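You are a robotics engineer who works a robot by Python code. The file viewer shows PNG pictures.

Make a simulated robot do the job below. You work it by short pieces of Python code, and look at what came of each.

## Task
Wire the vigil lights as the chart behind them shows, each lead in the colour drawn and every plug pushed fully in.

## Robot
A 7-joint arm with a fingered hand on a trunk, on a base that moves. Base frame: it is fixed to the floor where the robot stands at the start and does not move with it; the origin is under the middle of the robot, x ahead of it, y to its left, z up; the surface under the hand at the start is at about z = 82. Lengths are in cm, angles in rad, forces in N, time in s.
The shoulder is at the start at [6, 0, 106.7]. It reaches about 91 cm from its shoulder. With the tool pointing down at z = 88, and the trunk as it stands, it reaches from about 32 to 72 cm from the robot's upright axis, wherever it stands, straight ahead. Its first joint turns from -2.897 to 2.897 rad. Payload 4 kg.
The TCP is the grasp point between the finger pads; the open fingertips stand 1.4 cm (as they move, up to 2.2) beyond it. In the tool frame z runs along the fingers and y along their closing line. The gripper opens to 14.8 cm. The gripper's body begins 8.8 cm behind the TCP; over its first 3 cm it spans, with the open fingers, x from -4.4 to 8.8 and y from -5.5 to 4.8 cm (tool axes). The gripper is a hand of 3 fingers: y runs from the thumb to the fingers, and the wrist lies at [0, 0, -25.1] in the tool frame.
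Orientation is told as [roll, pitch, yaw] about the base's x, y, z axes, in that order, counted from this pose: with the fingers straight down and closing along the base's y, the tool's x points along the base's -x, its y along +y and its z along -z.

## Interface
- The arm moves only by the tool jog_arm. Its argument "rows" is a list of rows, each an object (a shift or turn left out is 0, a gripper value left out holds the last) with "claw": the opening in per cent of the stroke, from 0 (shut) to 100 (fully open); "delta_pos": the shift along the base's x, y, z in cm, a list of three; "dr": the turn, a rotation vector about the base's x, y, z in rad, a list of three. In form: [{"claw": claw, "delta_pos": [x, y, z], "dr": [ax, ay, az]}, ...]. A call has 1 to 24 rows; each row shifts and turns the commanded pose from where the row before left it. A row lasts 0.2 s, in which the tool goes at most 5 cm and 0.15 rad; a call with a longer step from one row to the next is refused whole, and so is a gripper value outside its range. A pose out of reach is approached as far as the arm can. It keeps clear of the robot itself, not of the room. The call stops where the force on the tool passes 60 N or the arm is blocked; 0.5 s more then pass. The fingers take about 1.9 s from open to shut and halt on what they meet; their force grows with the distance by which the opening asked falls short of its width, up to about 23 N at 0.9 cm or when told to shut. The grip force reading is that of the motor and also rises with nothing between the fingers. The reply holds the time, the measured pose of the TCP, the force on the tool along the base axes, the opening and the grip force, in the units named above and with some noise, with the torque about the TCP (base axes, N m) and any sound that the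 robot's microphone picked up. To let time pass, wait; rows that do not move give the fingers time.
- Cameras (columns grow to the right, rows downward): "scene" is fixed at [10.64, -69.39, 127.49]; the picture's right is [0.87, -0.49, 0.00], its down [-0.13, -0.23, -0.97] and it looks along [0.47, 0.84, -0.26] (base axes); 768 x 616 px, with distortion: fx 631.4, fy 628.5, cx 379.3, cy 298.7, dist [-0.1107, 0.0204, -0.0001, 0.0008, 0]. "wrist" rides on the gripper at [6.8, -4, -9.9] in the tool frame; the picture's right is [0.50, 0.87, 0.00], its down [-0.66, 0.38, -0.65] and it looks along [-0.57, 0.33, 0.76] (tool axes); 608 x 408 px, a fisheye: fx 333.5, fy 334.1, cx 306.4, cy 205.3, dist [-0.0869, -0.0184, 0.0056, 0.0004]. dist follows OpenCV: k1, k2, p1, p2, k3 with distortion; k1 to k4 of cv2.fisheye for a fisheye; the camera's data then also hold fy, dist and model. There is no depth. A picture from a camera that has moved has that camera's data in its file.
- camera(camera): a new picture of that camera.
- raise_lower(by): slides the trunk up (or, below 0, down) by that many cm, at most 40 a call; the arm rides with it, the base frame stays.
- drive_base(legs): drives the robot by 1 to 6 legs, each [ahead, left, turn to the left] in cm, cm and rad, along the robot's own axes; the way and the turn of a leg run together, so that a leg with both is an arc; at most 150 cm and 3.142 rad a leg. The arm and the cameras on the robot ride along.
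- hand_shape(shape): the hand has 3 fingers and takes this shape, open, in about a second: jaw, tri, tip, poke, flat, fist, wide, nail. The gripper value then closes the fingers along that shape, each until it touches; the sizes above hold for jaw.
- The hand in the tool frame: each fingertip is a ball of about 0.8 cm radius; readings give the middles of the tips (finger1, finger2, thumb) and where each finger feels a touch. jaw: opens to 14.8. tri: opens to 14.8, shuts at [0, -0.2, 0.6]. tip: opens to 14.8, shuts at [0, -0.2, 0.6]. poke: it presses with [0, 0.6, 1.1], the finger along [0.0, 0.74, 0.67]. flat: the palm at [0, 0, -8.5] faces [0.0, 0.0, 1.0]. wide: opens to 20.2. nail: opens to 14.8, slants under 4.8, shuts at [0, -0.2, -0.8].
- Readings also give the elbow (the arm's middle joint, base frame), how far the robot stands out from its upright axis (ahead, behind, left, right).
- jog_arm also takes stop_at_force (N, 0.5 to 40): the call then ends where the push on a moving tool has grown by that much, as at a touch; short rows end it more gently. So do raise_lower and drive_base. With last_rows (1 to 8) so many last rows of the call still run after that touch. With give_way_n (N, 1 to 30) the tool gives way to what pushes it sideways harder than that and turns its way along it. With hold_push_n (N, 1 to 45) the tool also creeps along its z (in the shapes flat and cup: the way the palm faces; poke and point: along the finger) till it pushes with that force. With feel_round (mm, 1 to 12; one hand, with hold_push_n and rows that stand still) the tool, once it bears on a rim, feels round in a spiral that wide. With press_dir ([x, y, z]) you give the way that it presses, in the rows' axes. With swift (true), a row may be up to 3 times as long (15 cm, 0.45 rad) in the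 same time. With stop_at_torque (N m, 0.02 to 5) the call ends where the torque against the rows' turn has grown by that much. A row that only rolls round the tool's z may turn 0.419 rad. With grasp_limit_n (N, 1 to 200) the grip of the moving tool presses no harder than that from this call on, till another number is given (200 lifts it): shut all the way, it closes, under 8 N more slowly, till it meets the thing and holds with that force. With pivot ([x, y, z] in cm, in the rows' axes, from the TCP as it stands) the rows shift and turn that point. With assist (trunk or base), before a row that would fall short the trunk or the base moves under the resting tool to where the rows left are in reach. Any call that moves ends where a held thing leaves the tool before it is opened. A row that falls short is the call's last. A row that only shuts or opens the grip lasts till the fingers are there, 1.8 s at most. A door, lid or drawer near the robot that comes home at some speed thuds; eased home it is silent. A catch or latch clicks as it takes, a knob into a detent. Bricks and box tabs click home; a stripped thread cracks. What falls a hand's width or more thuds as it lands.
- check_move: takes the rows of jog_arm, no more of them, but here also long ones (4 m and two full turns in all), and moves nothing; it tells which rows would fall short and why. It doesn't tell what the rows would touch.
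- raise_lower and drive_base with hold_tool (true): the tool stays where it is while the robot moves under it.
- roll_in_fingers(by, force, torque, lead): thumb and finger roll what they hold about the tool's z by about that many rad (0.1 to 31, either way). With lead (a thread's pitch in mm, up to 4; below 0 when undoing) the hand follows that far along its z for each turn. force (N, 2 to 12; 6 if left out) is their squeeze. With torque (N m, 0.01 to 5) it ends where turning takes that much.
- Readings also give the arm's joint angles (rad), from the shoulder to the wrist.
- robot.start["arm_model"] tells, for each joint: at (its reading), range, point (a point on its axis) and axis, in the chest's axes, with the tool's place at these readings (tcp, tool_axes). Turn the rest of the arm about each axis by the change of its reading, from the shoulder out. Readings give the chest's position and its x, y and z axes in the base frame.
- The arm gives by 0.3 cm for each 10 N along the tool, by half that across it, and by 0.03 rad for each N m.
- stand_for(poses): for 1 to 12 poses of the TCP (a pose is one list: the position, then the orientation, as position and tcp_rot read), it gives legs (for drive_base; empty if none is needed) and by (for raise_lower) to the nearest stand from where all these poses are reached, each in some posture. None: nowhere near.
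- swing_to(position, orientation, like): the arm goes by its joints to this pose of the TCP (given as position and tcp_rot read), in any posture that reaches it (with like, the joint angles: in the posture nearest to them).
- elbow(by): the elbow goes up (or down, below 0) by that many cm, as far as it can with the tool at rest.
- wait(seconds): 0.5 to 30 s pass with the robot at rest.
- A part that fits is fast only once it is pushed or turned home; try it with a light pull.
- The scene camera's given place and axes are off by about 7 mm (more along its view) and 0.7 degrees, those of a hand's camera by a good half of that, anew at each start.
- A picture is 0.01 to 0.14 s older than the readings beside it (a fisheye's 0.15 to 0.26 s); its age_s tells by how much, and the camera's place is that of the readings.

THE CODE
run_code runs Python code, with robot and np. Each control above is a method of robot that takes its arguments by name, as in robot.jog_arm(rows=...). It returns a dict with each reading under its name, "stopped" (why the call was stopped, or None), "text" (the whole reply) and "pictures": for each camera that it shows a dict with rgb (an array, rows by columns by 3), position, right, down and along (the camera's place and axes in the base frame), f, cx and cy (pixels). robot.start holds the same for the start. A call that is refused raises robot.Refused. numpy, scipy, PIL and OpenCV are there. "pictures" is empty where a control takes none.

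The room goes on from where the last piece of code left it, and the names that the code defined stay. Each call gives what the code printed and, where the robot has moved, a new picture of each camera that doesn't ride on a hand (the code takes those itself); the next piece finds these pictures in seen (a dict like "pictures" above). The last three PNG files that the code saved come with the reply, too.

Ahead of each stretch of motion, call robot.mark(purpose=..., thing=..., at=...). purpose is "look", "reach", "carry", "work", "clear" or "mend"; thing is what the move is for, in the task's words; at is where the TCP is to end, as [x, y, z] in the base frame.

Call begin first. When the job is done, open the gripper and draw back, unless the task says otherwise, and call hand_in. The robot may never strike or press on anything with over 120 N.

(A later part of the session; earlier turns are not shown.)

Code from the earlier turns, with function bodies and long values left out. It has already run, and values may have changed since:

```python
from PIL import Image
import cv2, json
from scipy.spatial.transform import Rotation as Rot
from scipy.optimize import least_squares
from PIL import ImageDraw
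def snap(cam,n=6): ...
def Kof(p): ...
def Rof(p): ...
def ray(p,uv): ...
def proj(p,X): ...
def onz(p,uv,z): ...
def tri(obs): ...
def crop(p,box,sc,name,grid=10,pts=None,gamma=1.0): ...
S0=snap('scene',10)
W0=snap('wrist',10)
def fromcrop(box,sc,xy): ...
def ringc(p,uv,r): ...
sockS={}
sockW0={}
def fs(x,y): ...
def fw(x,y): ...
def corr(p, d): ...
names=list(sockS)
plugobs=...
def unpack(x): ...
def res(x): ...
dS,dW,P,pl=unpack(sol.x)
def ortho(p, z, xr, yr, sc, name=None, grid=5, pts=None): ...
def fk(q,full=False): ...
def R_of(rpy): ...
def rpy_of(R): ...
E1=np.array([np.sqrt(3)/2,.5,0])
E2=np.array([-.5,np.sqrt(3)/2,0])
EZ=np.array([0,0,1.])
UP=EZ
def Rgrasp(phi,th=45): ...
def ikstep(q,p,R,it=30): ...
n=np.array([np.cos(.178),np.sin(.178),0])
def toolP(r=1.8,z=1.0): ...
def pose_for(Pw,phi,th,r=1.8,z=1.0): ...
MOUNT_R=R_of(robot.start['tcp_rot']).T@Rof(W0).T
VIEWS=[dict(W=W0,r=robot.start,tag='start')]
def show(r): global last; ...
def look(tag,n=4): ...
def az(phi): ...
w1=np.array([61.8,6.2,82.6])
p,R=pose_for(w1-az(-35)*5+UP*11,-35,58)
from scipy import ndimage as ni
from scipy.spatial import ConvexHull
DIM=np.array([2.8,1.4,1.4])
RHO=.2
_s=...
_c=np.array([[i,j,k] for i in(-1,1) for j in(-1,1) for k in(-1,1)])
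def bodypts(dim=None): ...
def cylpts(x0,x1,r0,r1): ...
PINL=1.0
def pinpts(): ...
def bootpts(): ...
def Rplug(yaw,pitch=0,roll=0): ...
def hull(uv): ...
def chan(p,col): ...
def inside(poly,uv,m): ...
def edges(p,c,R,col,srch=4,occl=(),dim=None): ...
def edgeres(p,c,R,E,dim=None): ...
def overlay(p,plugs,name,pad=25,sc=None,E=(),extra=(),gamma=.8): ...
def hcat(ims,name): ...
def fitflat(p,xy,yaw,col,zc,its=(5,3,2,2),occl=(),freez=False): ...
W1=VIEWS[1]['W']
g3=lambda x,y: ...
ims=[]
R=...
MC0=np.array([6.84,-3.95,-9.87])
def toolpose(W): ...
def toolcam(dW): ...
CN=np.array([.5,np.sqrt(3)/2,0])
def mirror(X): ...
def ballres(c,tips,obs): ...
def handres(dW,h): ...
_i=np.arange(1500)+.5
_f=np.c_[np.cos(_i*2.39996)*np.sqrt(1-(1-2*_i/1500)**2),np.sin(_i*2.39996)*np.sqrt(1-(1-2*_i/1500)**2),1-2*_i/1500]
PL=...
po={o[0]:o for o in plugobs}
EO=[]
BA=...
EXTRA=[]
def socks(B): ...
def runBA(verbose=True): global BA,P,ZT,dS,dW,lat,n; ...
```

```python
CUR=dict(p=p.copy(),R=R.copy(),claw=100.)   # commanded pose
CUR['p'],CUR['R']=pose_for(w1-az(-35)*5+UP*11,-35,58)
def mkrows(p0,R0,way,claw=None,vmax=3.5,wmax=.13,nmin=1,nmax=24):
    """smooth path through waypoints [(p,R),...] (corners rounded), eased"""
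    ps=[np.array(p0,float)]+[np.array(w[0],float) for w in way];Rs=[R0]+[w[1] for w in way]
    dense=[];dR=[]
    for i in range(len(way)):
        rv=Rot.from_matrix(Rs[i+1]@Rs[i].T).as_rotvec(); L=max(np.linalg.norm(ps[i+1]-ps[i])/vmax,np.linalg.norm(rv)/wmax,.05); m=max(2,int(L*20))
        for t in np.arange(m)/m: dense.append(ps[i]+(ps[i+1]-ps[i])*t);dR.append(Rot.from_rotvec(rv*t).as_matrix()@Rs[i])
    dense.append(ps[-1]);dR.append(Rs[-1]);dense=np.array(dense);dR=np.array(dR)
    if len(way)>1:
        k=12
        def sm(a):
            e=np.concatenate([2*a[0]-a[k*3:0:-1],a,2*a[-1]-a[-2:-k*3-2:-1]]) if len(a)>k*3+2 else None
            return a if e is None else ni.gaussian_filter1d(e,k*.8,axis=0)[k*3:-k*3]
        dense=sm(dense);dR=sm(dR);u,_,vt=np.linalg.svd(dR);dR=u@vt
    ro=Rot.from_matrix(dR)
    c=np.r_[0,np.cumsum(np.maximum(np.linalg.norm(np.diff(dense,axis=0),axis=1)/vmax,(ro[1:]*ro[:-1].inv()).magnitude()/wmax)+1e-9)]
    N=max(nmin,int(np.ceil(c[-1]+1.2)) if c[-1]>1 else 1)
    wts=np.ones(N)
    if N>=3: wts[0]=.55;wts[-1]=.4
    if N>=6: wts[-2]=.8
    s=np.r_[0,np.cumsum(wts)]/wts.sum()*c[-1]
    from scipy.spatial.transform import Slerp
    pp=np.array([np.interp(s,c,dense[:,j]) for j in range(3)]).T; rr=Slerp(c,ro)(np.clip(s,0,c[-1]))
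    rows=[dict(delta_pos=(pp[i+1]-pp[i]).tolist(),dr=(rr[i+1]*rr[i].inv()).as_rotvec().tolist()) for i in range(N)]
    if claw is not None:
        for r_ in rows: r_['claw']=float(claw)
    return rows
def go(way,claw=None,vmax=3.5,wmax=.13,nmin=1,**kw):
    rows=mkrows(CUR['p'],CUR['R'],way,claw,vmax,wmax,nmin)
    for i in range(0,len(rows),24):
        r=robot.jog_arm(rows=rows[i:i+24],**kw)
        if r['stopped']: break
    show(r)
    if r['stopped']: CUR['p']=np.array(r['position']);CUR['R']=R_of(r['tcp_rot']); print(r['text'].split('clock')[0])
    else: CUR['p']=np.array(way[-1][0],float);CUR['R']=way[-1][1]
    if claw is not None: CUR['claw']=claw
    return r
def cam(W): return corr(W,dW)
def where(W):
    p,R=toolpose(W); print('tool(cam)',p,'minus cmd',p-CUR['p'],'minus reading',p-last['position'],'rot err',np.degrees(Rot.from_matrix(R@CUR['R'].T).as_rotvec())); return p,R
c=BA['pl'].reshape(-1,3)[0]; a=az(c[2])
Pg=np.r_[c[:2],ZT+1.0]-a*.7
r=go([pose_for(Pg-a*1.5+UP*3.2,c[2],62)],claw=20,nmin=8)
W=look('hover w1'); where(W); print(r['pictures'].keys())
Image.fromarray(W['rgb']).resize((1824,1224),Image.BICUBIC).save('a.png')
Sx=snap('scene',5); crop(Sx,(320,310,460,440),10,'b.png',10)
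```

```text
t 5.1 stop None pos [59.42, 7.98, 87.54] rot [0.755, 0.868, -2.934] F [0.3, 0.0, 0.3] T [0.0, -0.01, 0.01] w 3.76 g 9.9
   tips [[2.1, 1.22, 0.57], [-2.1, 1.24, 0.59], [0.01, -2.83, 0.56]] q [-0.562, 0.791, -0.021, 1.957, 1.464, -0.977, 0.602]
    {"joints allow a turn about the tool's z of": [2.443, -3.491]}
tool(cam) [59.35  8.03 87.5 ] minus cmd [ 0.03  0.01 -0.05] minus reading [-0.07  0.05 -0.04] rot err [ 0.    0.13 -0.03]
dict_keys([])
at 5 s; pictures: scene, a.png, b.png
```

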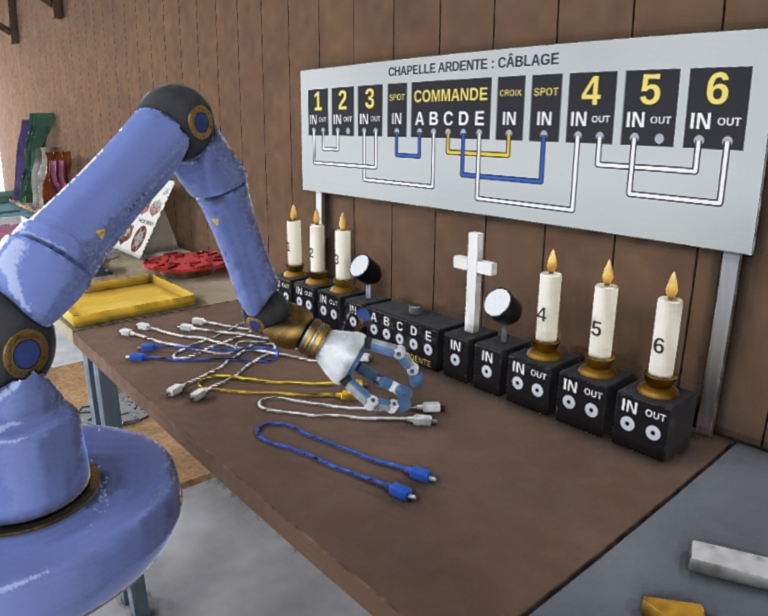

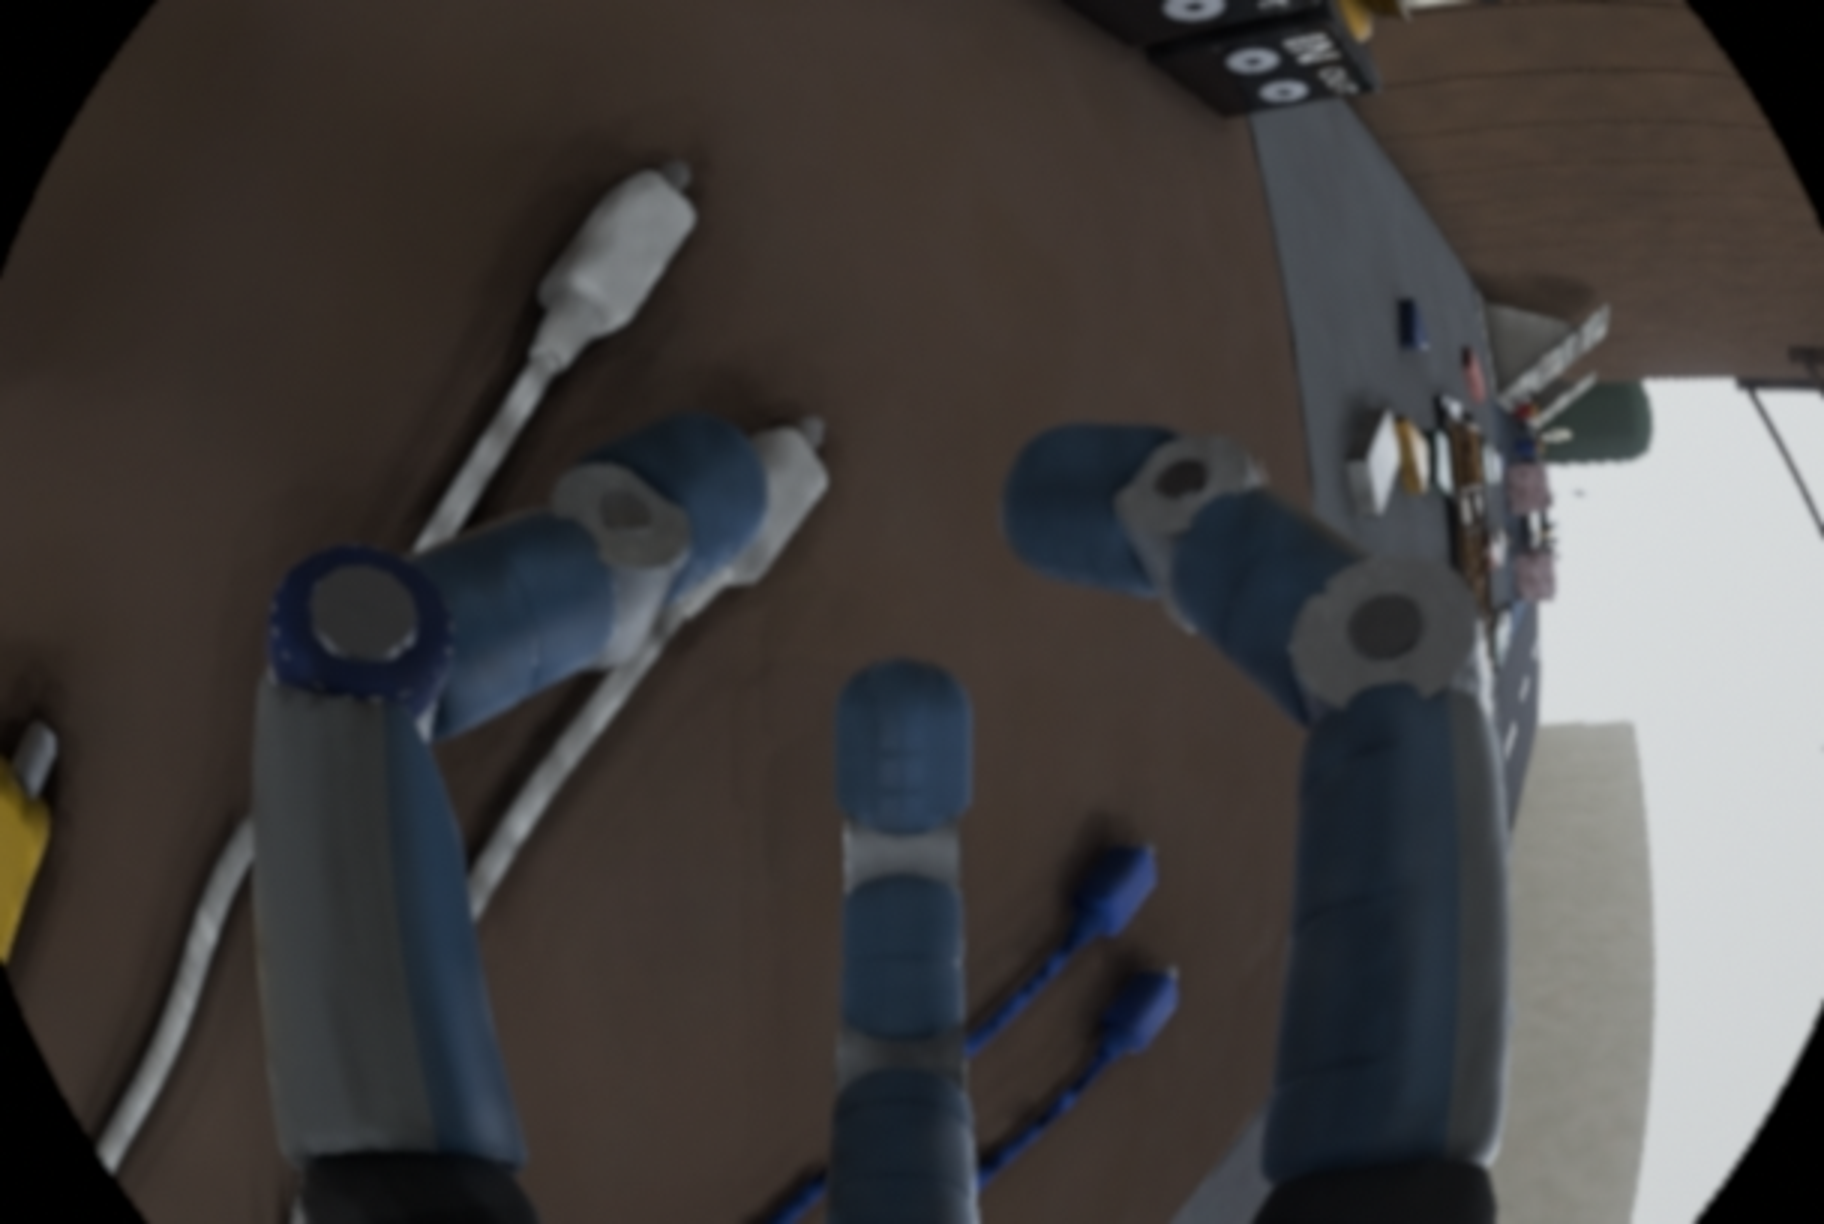

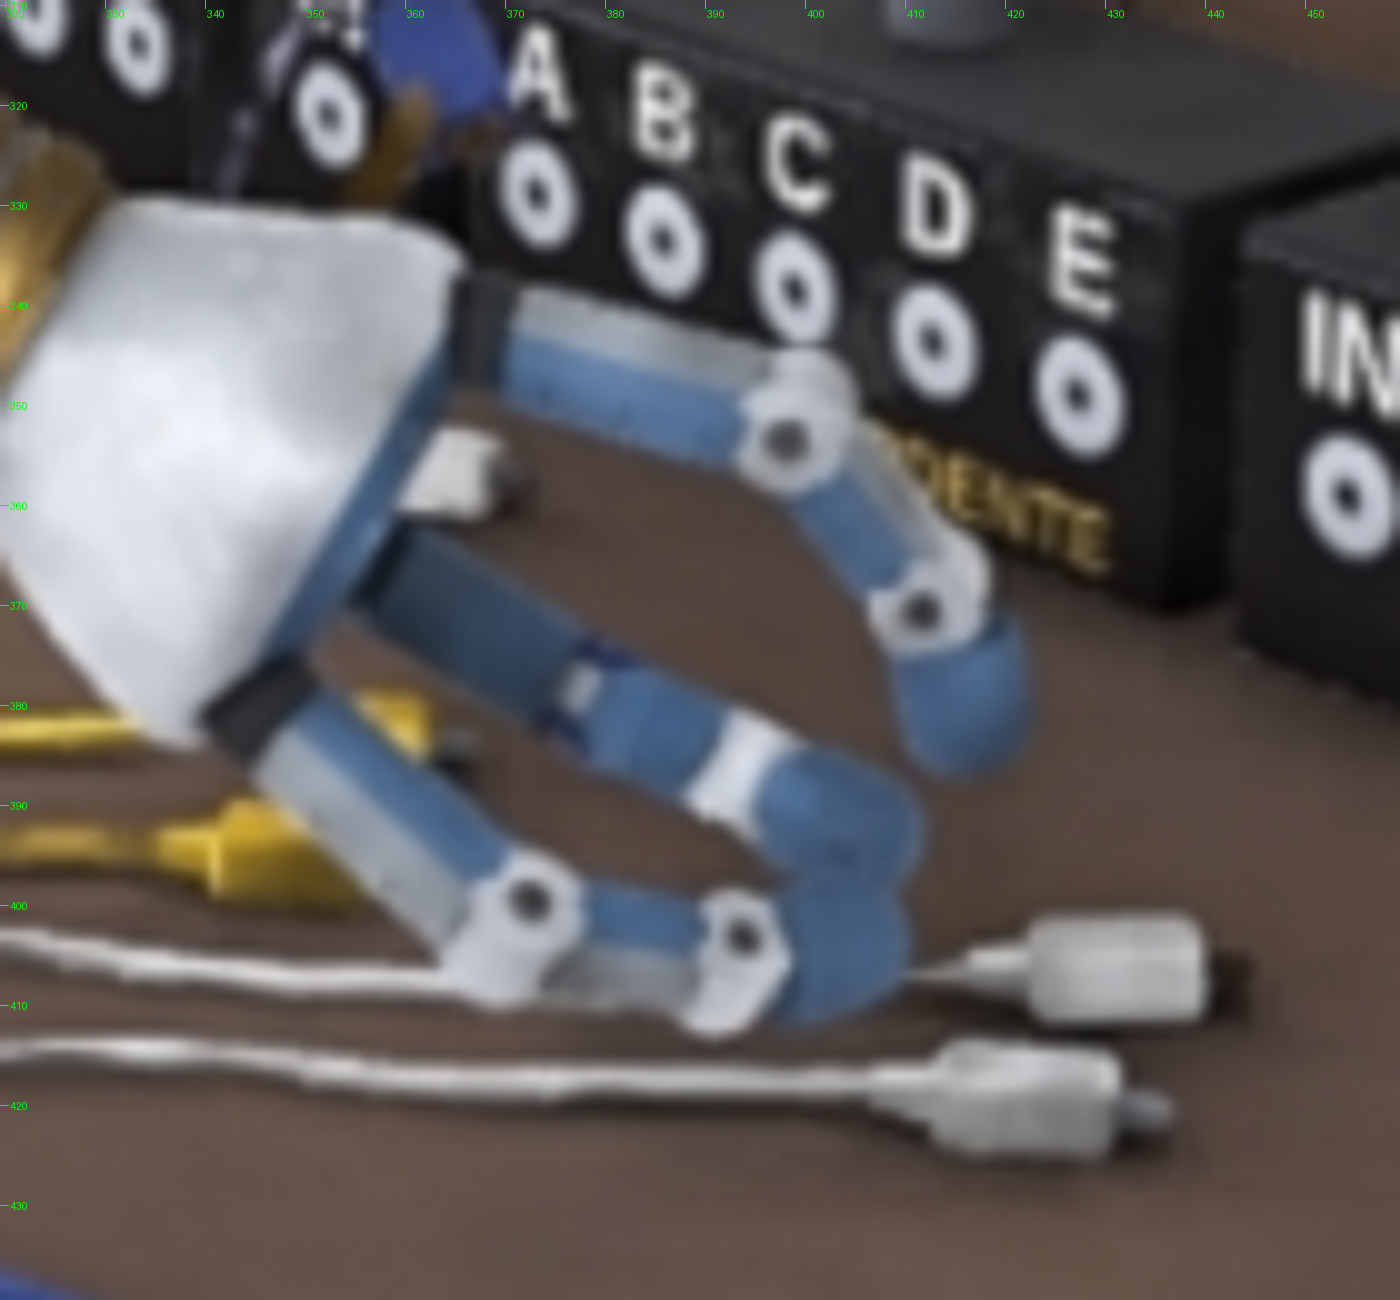

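```python
W2=VIEWS[2]['W']
def onplane(p,uv,nv,d):
    r_=ray(p,uv)[0]; return p['position']+r_*(d-p['position']@nv)/(r_@nv)
tc=toolcam(dW)
for nm,uv,nv,er,off in [('th kn open',(84.5,203),np.array([1.,0,0]),np.array([0,-1.,0]),1.1),('th di open',(101,126.2),np.array([1.,0,0]),np.array([0,-1.,0]),.95),('th kn',g3(363,610),np.array([1.,0,0]),np.array([0,-1.,0]),1.1),('th di',g3(623,512),np.array([1.,0,0]),np.array([0,-1.,0]),.95),('f1 kn',g3(1386,625),-E2,E1,1.1),('f1 di',g3(1182,480),-E2,E1,.95)]:
    X=onplane(tc,uv,nv,off); print(nm,round(X@er,2),round(X[2],2))
def tipocc(W,r,rad=1.0):
    tc=toolcam(dW); out=[]
    for t in r['fingertips']:
        t=np.array(t); er=np.r_[t[:2],0]/np.linalg.norm(t[:2])
        out.append(hull(proj(tc,np.r_[t+_s*rad,t+er*1.3-EZ*1.3+_s*rad])))
        out.append(hull(proj(tc,np.r_[t+er*1.3-EZ*1.3+_s*rad,er*5.7-EZ*3.7+_s*rad])))
        out.append(hull(proj(tc,np.r_[er*3.7-EZ*8.7+_s*rad,er*5.7-EZ*3.7+_s*rad])))
    return out
oc=tipocc(W2,last)
pls=BA['pl'].reshape(-1,3);pk=list(PL);DIM=BA['dim'].copy();ims=[]
for k in ('w1','w2','b2','b1'):
    y=pls[pk.index(k)]; x,E,rms=fitflat(cam(W2),y[:2],y[2],PL[k][1],ZT+DIM[2]/2,occl=oc,its=(4,2,2)); print(k,x,y,rms,len(E[0])); EO.append((2,k,E))
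    ims.append(overlay(cam(W2),[(np.r_[x[:2],x[3]],Rplug(x[2]))],None,pad=12,sc=6,E=[E],extra=oc))
hcat(ims,'a.png')
VIEWS[2]['sock']={k:ringc(W2,g3(*xy),7) for k,xy in {'6I':(1251,60),'6O':(1283,91)}.items()}
im=crop(W2,(150,110,460,330),5,'b.png',20,pts=proj(tc,last['fingertips']),gamma=.7)
d=ImageDraw.Draw(im)
for t in last['fingertips']:
    h=[((u+.5-150)*5,(v+.5-110)*5) for u,v in hull(proj(tc,np.array(t)+_f*.8))]; d.line(h+h[:1],fill=(255,0,0))
im.save('b.png')
```

```text
th kn open 6.47 -4.87
th di open 7.73 -1.73
th kn 5.6 -4.34
th di 3.78 -1.56
f1 kn 5.19 -4.25
f1 di 3.99 -1.1
w1 [ 61.45   6.47 -39.51  82.75] [ 61.39   6.34 -38.96] 0.3308342517325798 42
w2 [ 65.34   9.72 -28.75  82.75] [ 65.31   9.54 -26.19] 0.34870193479667844 72
b2 [ 52.4   -6.71 -65.36  82.75] [ 52.27  -6.88 -65.6 ] 0.3079958540686321 68
b1 [ 47.95  -8.87 -71.44  82.75] [ 47.85  -9.08 -66.01] 0.28688920395465667 63
at 5 s; pictures: _t.png, a.png, b.png
```

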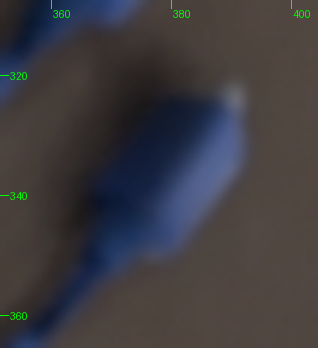

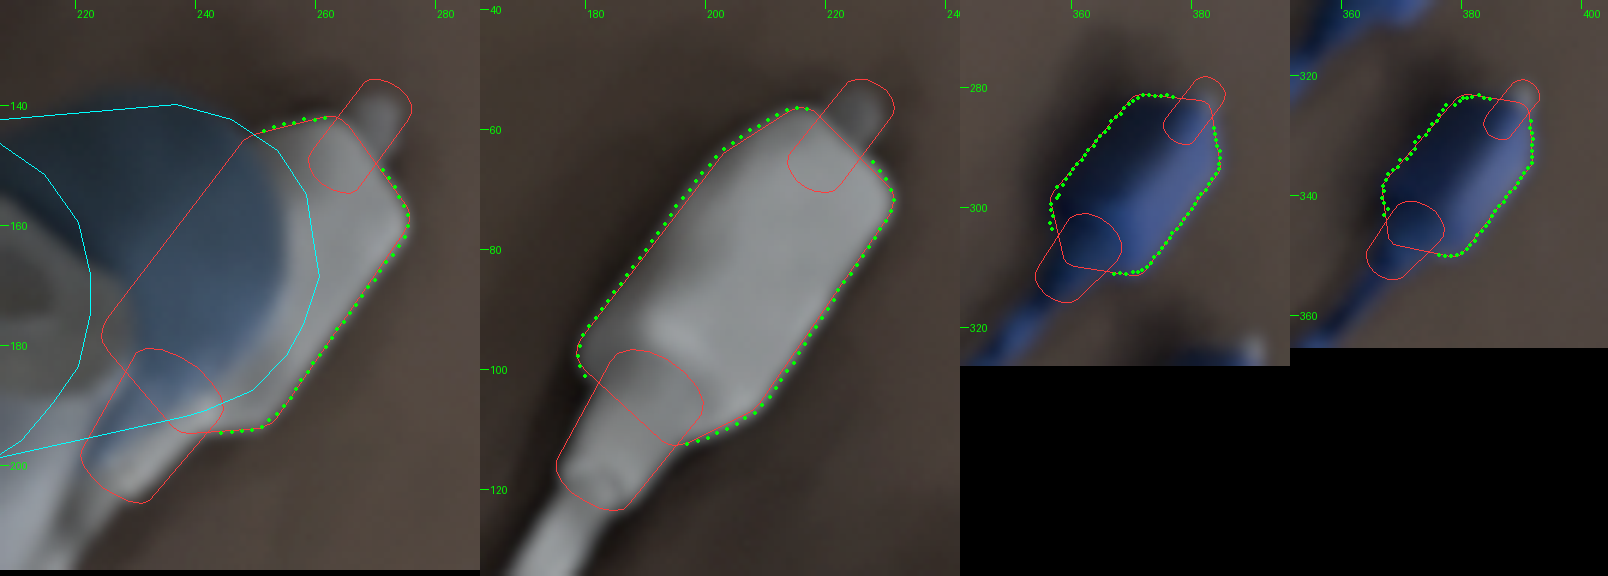

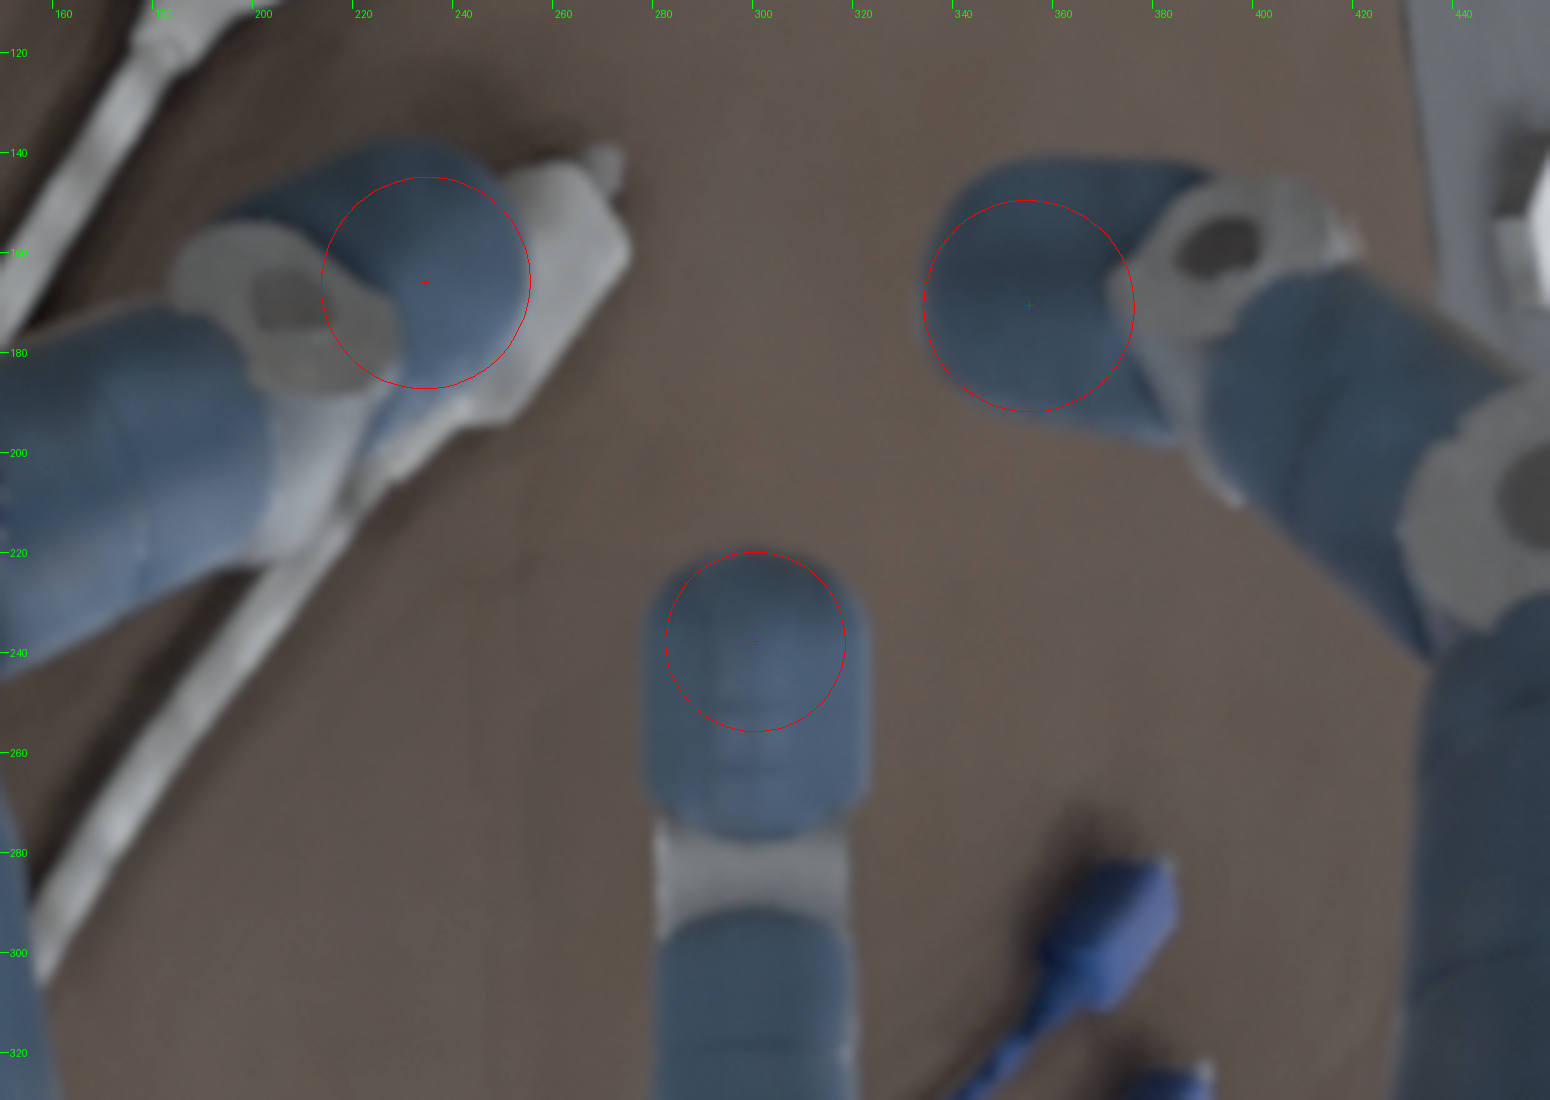

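```python
def handres(dW,h):
    c=toolcam(dW); r=[]
    X=h[:3]; r+=list((proj(c,X)[0]-[101.0,126.2])/.4)+list((proj(c,mirror(X))[0]-[499.6,126.9])/.4)
    r+=list((X-[1.0,-8.0,-1.6])/np.array([.1,.4,.6]))
    for uv,dist in [((300.8,305),19.),((300.4,370),15.5),((300.0,400),13.5),((300.7,245),14.5)]:
        r.append((c['position']+ray(c,uv)[0]*dist)@CN/.03)
    ra,rb,rc=h[3:6]; r+=list((h[3:6]-[1.05,.85,.85])/np.array([.1,.1,.15]))
    for tip,ex in [([0.03,-8.24,.63],((1,-1,87.2),(0,1,136.3))),([7.04,4.1,.61],((1,-1,87.6),(0,-1,466.3))),([-7.06,4.08,.64],((1,-1,290.8),(0,-1,282.4),(0,1,319.4)))]:
        tip=np.array(tip);er=np.r_[tip[:2],0]/np.linalg.norm(tip[:2]);et=np.cross(EZ,er)
        uv=proj(c,tip+_f[:,:1]*ra*et+_f[:,1:2]*rb*er+_f[:,2:]*rc*EZ)
        for ax,sg,val in ex: r.append((sg*(sg*uv[:,ax]).max()-val)/2.)
    return r
def pitch4(B):
    ys=B['ys']/np.cos(B['line'][1]); return [(ys[7]-ys[11]-16)/.05,(ys[14]-ys[18]-20)/.05]
runBA(); print(dict(zip(PL,BA['pl'].reshape(-1,3))))
EXTRA=[pitch4]; runBA(); print(dict(zip(PL,BA['pl'].reshape(-1,3))))
_crop=crop
def crop(p,box,sc,name,*a,**k):
    sv=Image.Image.save
    if name.startswith('/tmp'): Image.Image.save=lambda *a,**k:None
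    try: return _crop(p,box,sc,name,*a,**k)
    finally: Image.Image.save=sv
```

```text
{'sS': 0.12, 's0': 0.19, 's1': 0.48, 's2': 0.59, 'e-1w1': 0.14, 'e0w1': 0.18, 'e-1w2': 0.16, 'e0w2': 0.26, 'e-1b1': 0.17, 'e0b1': 0.19, 'e-1b2': 0.11, 'e0b2': 0.15, 'e-1y1': 0.25, 'e0y1': 0.27, 'e-1y2': 0.19, 'e0y2': 0.13, 'e-1w3': 0.11, 'e0w3': 0.28, 'e-1w4': 0.11, 'e0w4': 0.27, 'e1w1': 0.29, 'e1w2': 0.15, 'e1b2': 0.22, 'e1y1': 0.4, 'e2w1': 0.25, 'e2w2': 0.17, 'e2b2': 0.2, 'e2b1': 0.26, 'hand': 0.6, 'pr': 1.16, 'dv': 0.81}
dS [-0.56 -0.18  1.71] [-0.62  0.66 -0.06] dW [ 0.19 -0.43  0.02] [ 0.3   0.35 -0.21] sd [0.02 0.06 0.09] [0.09 0.09 0.06]
line [79.87  0.19 85.85] 10.676969121203605 [0.09 0.   0.1 ] zt 81.94925068337736 [0.09] dim [2.72 1.34 1.33] h [ 1.01 -7.61 -1.75  1.05  0.88  0.9 ]
gaps [4.02 5.95 3.93 5.94 3.95 6.95 6.94 3.98 3.96 3.98 3.97 6.96 7.45 6.67 3.97 5.97 3.99 5.97 3.98]
{'w1': array([ 61.48,   6.3 , -38.56]), 'w2': array([ 65.39,   9.53, -26.19]), 'b1': array([ 47.92,  -9.09, -67.55]), 'b2': array([ 52.38,  -6.92, -65.28]), 'y1': array([ 55.9 ,  20.01, -43.01]), 'y2': array([ 58.9 ,  23.99, -34.97]), 'w3': array([ 62.48,  32.42, -56.87]), 'w4': array([ 66.63,  35.14, -56.59])}
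{'sS': 0.15, 's0': 0.2, 's1': 0.5, 's2': 0.57, 'e-1w1': 0.14, 'e0w1': 0.19, 'e-1w2': 0.17, 'e0w2': 0.26, 'e-1b1': 0.18, 'e0b1': 0.2, 'e-1b2': 0.11, 'e0b2': 0.15, 'e-1y1': 0.25, 'e0y1': 0.27, 'e-1y2': 0.2, 'e0y2': 0.13, 'e-1w3': 0.11, 'e0w3': 0.28, 'e-1w4': 0.11, 'e0w4': 0.27, 'e1w1': 0.29, 'e1w2': 0.15, 'e1b2': 0.22, 'e1y1': 0.4, 'e2w1': 0.25, 'e2w2': 0.18, 'e2b2': 0.2, 'e2b1': 0.27, 'hand': 0.61, 'pr': 1.15, 'dv': 0.84, 'pitch4': 0.62}
dS [-0.61 -0.23  1.51] [-0.62  0.7  -0.03] dW [ 0.19 -0.46 -0.04] [ 0.25  0.34 -0.19] sd [0.02 0.06 0.09] [0.08 0.08 0.06]
line [79.95  0.19 85.83] 10.607310775205795 [0.08 0.   0.09] zt 81.94012570798083 [0.08] dim [2.73 1.34 1.33] h [ 1.01 -7.66 -1.72  1.08  0.86  0.91]
gaps [4.04 5.97 3.95 5.96 3.97 6.98 6.94 4.01 3.97 3.99 4.   6.97 7.47 6.69 3.99 5.99 4.   5.99 3.99]
{'w1': array([ 61.5 ,   6.31, -38.59]), 'w2': array([ 65.43,   9.55, -26.23]), 'b1': array([ 47.91,  -9.11, -67.56]), 'b2': array([ 52.38,  -6.93, -65.33]), 'y1': array([ 55.93,  20.06, -43.04]), 'y2': array([ 58.93,  24.04, -35.06]), 'w3': array([ 62.53,  32.49, -56.93]), 'w4': array([ 66.7 ,  35.22, -56.64])}
at 5 s; pictures: none, as the robot has not moved
```

```python
DIM=np.array([2.75,1.36,1.36]);PINL=.95
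_a=np.radians(27.3);F1=np.array([np.cos(_a),np.sin(_a),0]);F2=np.cross(EZ,F1)
PT=np.array([-.715,-.56,.58])
def Rg(phi,th):
    phi=np.radians(phi);th=np.radians(th);a=np.array([np.cos(phi),np.sin(phi),0])
    z=a*np.sin(th)-UP*np.cos(th);e1=a*np.cos(th)+UP*np.sin(th)
    return np.c_[e1,np.cross(z,e1),z]@np.c_[F1,F2,EZ].T
def gp(Pw,phi,th): 
    R=Rg(phi,th); return np.array(Pw,float)-R@PT,R
def runrows(rows,**kw):
    r=show(robot.jog_arm(rows=rows,**kw))
    if r['stopped'] or 'hold_push_n' in kw or 'give_way_n' in kw:
        CUR['p']=np.array(r['position']);CUR['R']=R_of(r['tcp_rot']); print('TEXT',[l for l in r['text'].split('\n') if l.split(':')[0] not in robot.start])
    else:
        for q in rows:
            CUR['p']=CUR['p']+np.array(q.get('delta_pos',[0,0,0]));CUR['R']=Rot.from_rotvec(q.get('dr',[0,0,0])).as_matrix()@CUR['R']
    for q in rows:
        if 'claw' in q: CUR['claw']=q['claw']
    return r
def tipsw(W,r):
    p,R=toolpose(W); return np.array(r['fingertips'])@R.T+p
c=BA['pl'].reshape(-1,3)[0].copy(); c[2]=-39; a=az(c[2]); TH=58
Pg=np.r_[c[:2],ZT]-a*.72
rows=mkrows(CUR['p'],CUR['R'],[gp(Pg+UP*2.7,c[2],TH),gp(Pg+UP*1.6,c[2],TH)],claw=15,vmax=.6,wmax=.03)
rows+=[dict(delta_pos=[0,0,-.1]) for _ in range(8)]
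print(len(rows))
r=runrows(rows,stop_at_force=2.5)
W=look('down w1'); where(W); print(tipsw(W,r)-[0,0,ZT])
Image.fromarray(W['rgb']).resize((1824,1224),Image.BICUBIC).save('a.png')
Sx=snap('scene',5); crop(Sx,(340,350,460,440),12,'b.png',10)
```

```text
16
t 9.2 stop stopped in row 16: the force on the tool changed by as much as was asked; the commanded pose now lies on the row's line, as far along as the tool got pos [60.88, 6.73, 84.03] rot [0.637, 0.849, -3.048] F [-0.1, 0.0, 1.3] T [-0.02, 0.02, 0.01] w 2.27 g 0.0
   tips [[1.53, 0.84, 0.62], [-1.62, 0.95, 0.68], [0.07, -1.89, 0.57]] q [-0.501, 0.86, -0.023, 1.899, 1.436, -0.892, 0.641]
    {'touch': [None, [-2.28, 0.94, 1.08], None], "joints allow a turn about the tool's z of": [2.443, -3.665], 'stopped in row 16': "the force on the tool changed by as much as was asked; the commanded pose now lies on the row's line, as far along as the tool got"}
TEXT ['touch: [-, [-2.28, 0.94, 1.08], -]', "joints allow a turn about the tool's z of: [2.443, -3.665]", "stopped in row 16: the force on the tool changed by as much as was asked; the commanded pose now lies on the row's line, as far along as the tool got"]
tool(cam) [60.81  6.83 83.85] minus cmd [-0.07  0.1  -0.18] minus reading [-0.07  0.1  -0.18] rot err [-0.06 -0.07  0.12]
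[[61.91  5.89  3.06]
 [59.84  5.57  0.7 ]
 [61.93  8.13  0.91]]
at 9 s; pictures: scene, a.png, b.png
```

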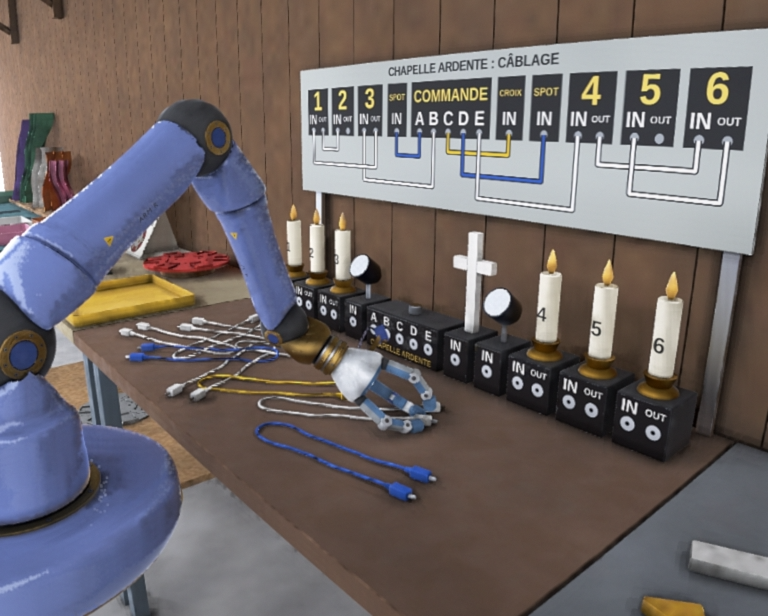

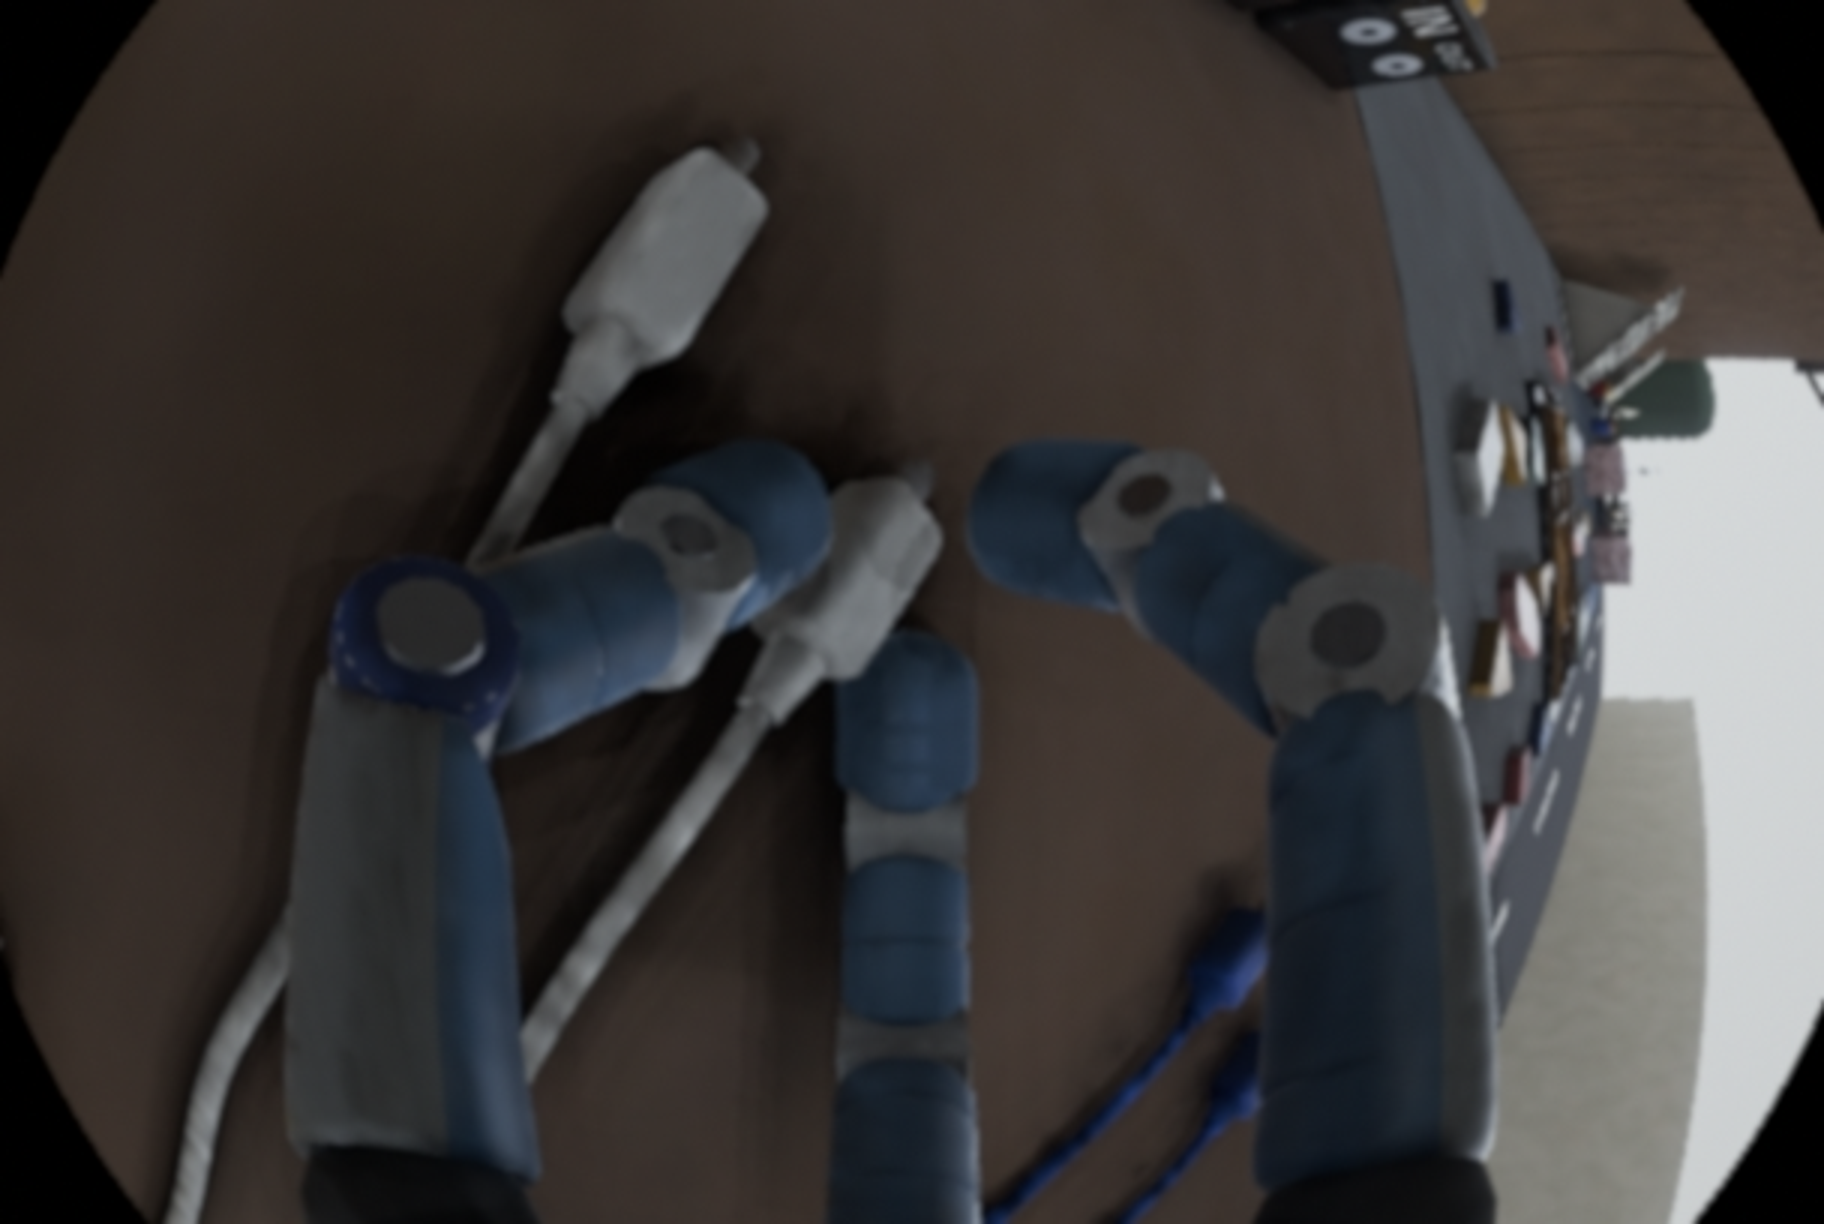

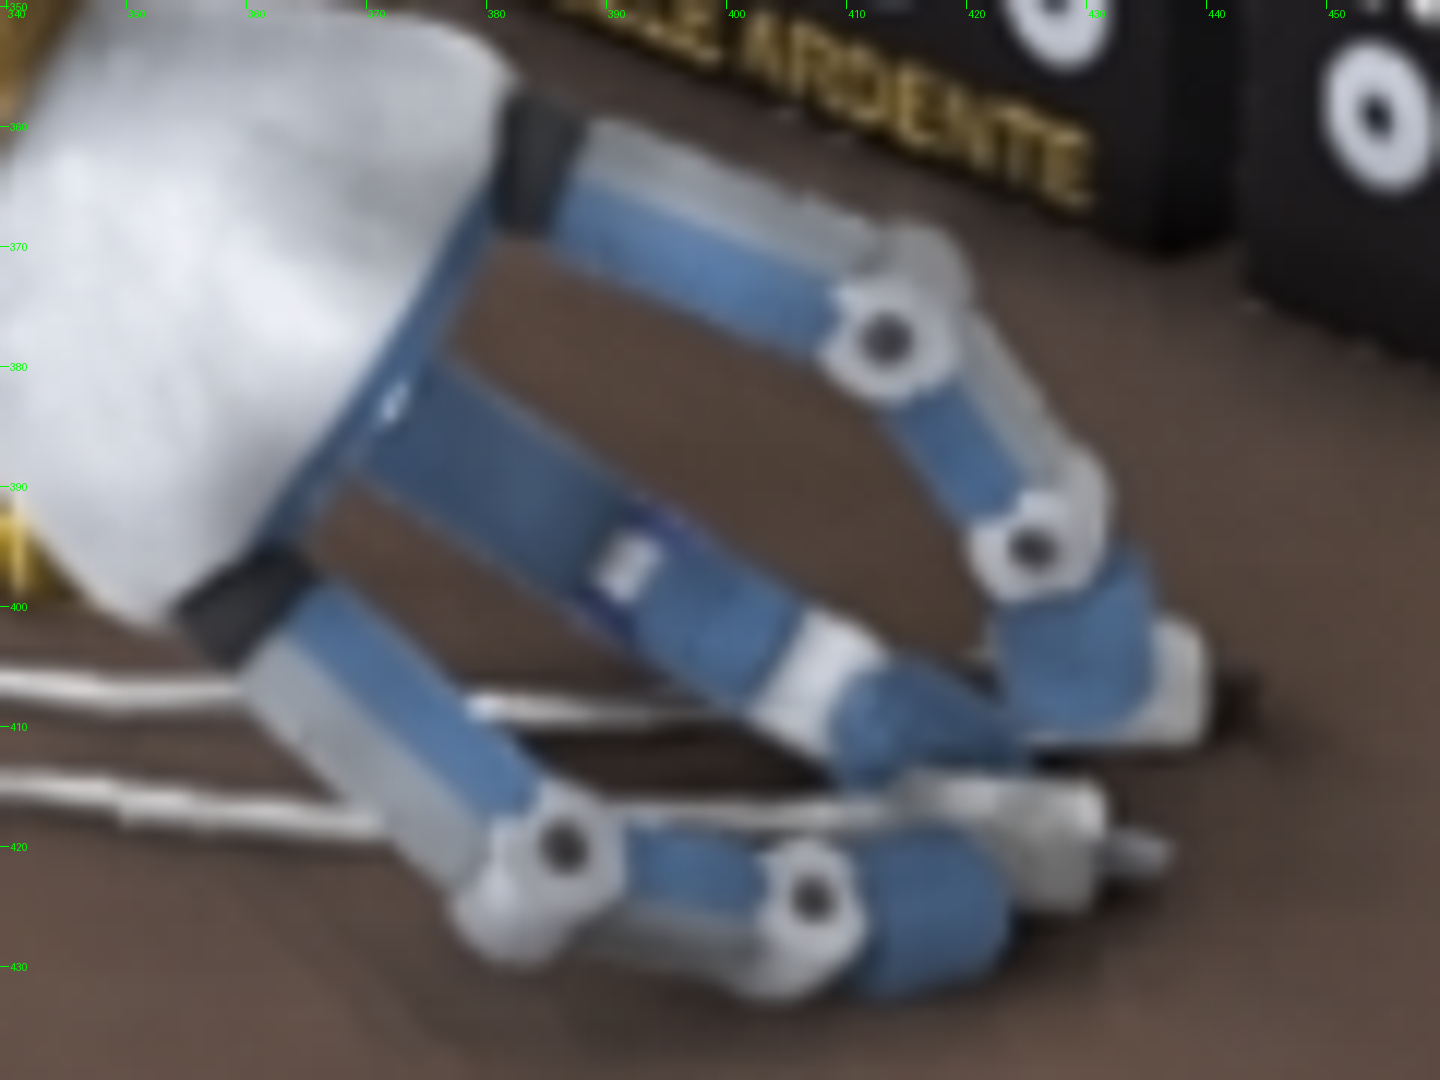

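```python
F1,F2=E1,E2; PT=np.array([-.74,-.43,.6])
def tipocc(W,r,rad=1.02):
    tc=toolcam(dW); out=[]
    for t in r['fingertips']:
        t=np.array(t); rr=np.linalg.norm(t[:2]); er=np.r_[t[:2],0]/rr
        if rr>6: dj=er*(rr-.3)-EZ*1.6;kn=er*6.5-EZ*4.7
        else: dj=er*(rr+1.35)-EZ*1.1;kn=er*(4.2+rr*.38)-EZ*4.1
        out.append(hull(proj(tc,np.r_[t+EZ*.12+_s*rad,dj+_s*rad])))
        out.append(hull(proj(tc,np.r_[dj+_s*rad,kn+_s*rad])))
        out.append(hull(proj(tc,np.r_[er*3.7-EZ*8.7+_s*rad,kn+_s*rad])))
    return out
W3=W; oc=tipocc(W3,last); oc1=oc[:3]+oc[6:]; ims=[]
for k in ('w1','w2'):
    y=BA['pl'].reshape(-1,3)[pk.index(k)]; x,E,rms=fitflat(cam(W3),y[:2],y[2],PL[k][1],ZT+DIM[2]/2,occl=oc1,its=(4,2,2)); print(k,x,y,rms,len(E[0])); EO.append((3,k,E))
    ims.append(overlay(cam(W3),[(np.r_[x[:2],x[3]],Rplug(x[2]))],None,pad=20,sc=6,E=[E],extra=oc))
    if k=='w1': xw=x
hcat(ims,'a.png')
print((tipsw(W3,last)-np.r_[xw[:2],xw[3]])@Rplug(xw[2]))
for V in VIEWS:
    r=V['r'];pt,Rt=toolpose(V['W']);pf,Rf=fk(np.array(r['joint angles']))
    print(V['tag'],pt-r['position'],pt-pf-r['chest position'],np.array(r['position'])-pf-r['chest position'],r['chest position'])
```

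```text
w1 [ 61.41   6.62 -41.95  82.62] [ 61.5    6.31 -38.59] 0.15542156975083982 40
w2 [ 65.28   9.83 -27.15  82.62] [ 65.43   9.55 -26.23] 0.3669771948100792 73
[[ 0.86 -0.2   2.38]
 [-0.46 -1.83  0.02]
 [-0.63  1.46  0.23]]
start [-0.05  0.12 -0.08] [ 0.03  0.04 -0.16] [ 0.07 -0.08 -0.08] [0.07, 0.01, 106.77]
pre w1 [-0.03 -0.07 -0.09] [-0.15 -0.07 -0.32] [-0.11  0.   -0.23] [0.08, 0.01, 106.82]
hover w1 [-0.07  0.05 -0.04] [-0.07  0.03 -0.16] [ 0.   -0.01 -0.12] [0.08, 0.01, 106.82]
down w1 [-0.07  0.1  -0.18] [-0.16  0.13 -0.26] [-0.08  0.03 -0.08] [0.07, 0.01, 106.81]
at 9 s; pictures: a.png
```

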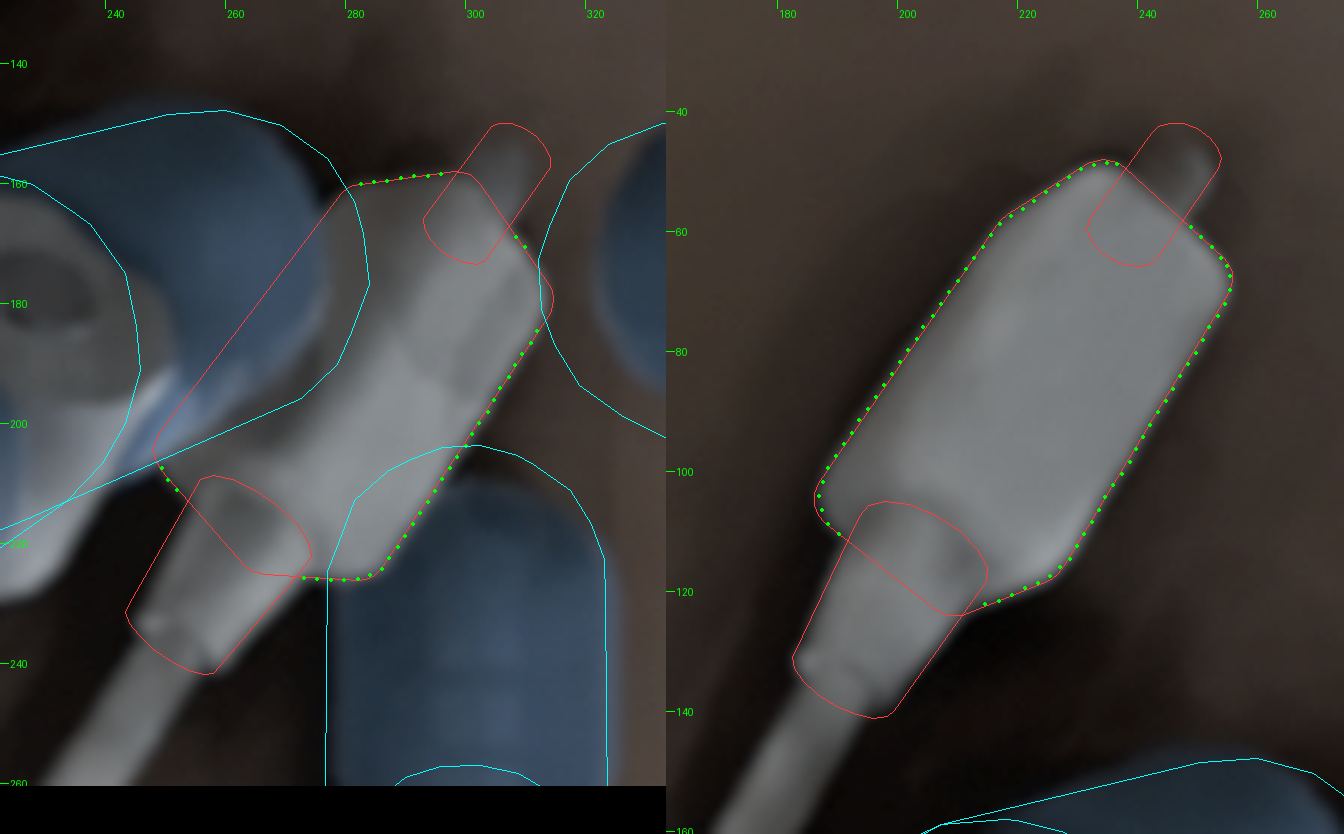

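```python
a=az(-40);l=np.cross(UP,a)
Pn=CUR['p']+CUR['R']@PT-a*.2+l*.1+UP*.04
rows=mkrows(CUR['p'],CUR['R'],[gp(Pn,-40,60)],vmax=.5,wmax=.04)
rows+=[dict(claw=0)]
r=runrows(rows)
W=look('grip w1'); where(W); print(tipsw(W,r)-[0,0,ZT])
crop(W,(180,100,440,320),6,'a.png',20,gamma=.7)
Sx=snap('scene',5); crop(Sx,(340,350,460,440),12,'b.png',10)
```

```text
t 11.0 stop None pos [60.72, 6.77, 83.98] rot [0.706, 0.856, -2.985] F [0.1, 0.2, 0.8] T [-0.03, -0.04, -0.02] w 1.23 g 0.1
   tips [[0.88, 0.5, 0.6], [-1.43, 0.88, 0.57], [0.08, -1.75, 0.6]] q [-0.524, 0.878, -0.03, 1.895, 1.433, -0.929, 0.637]
    {'touch': [None, [-1.09, 0.24, 0.64], [-0.33, -0.99, 0.59]], "joints allow a turn about the tool's z of": [2.443, -3.665]}
tool(cam) [60.6   6.87 83.91] minus cmd [-0.19 -0.12 -0.16] minus reading [-0.12  0.1  -0.07] rot err [ 0.38 -0.28  0.19]
[[61.39  6.22  2.54]
 [59.73  5.68  0.98]
 [61.69  8.    0.98]]
at 11 s; pictures: scene, a.png, b.png
```

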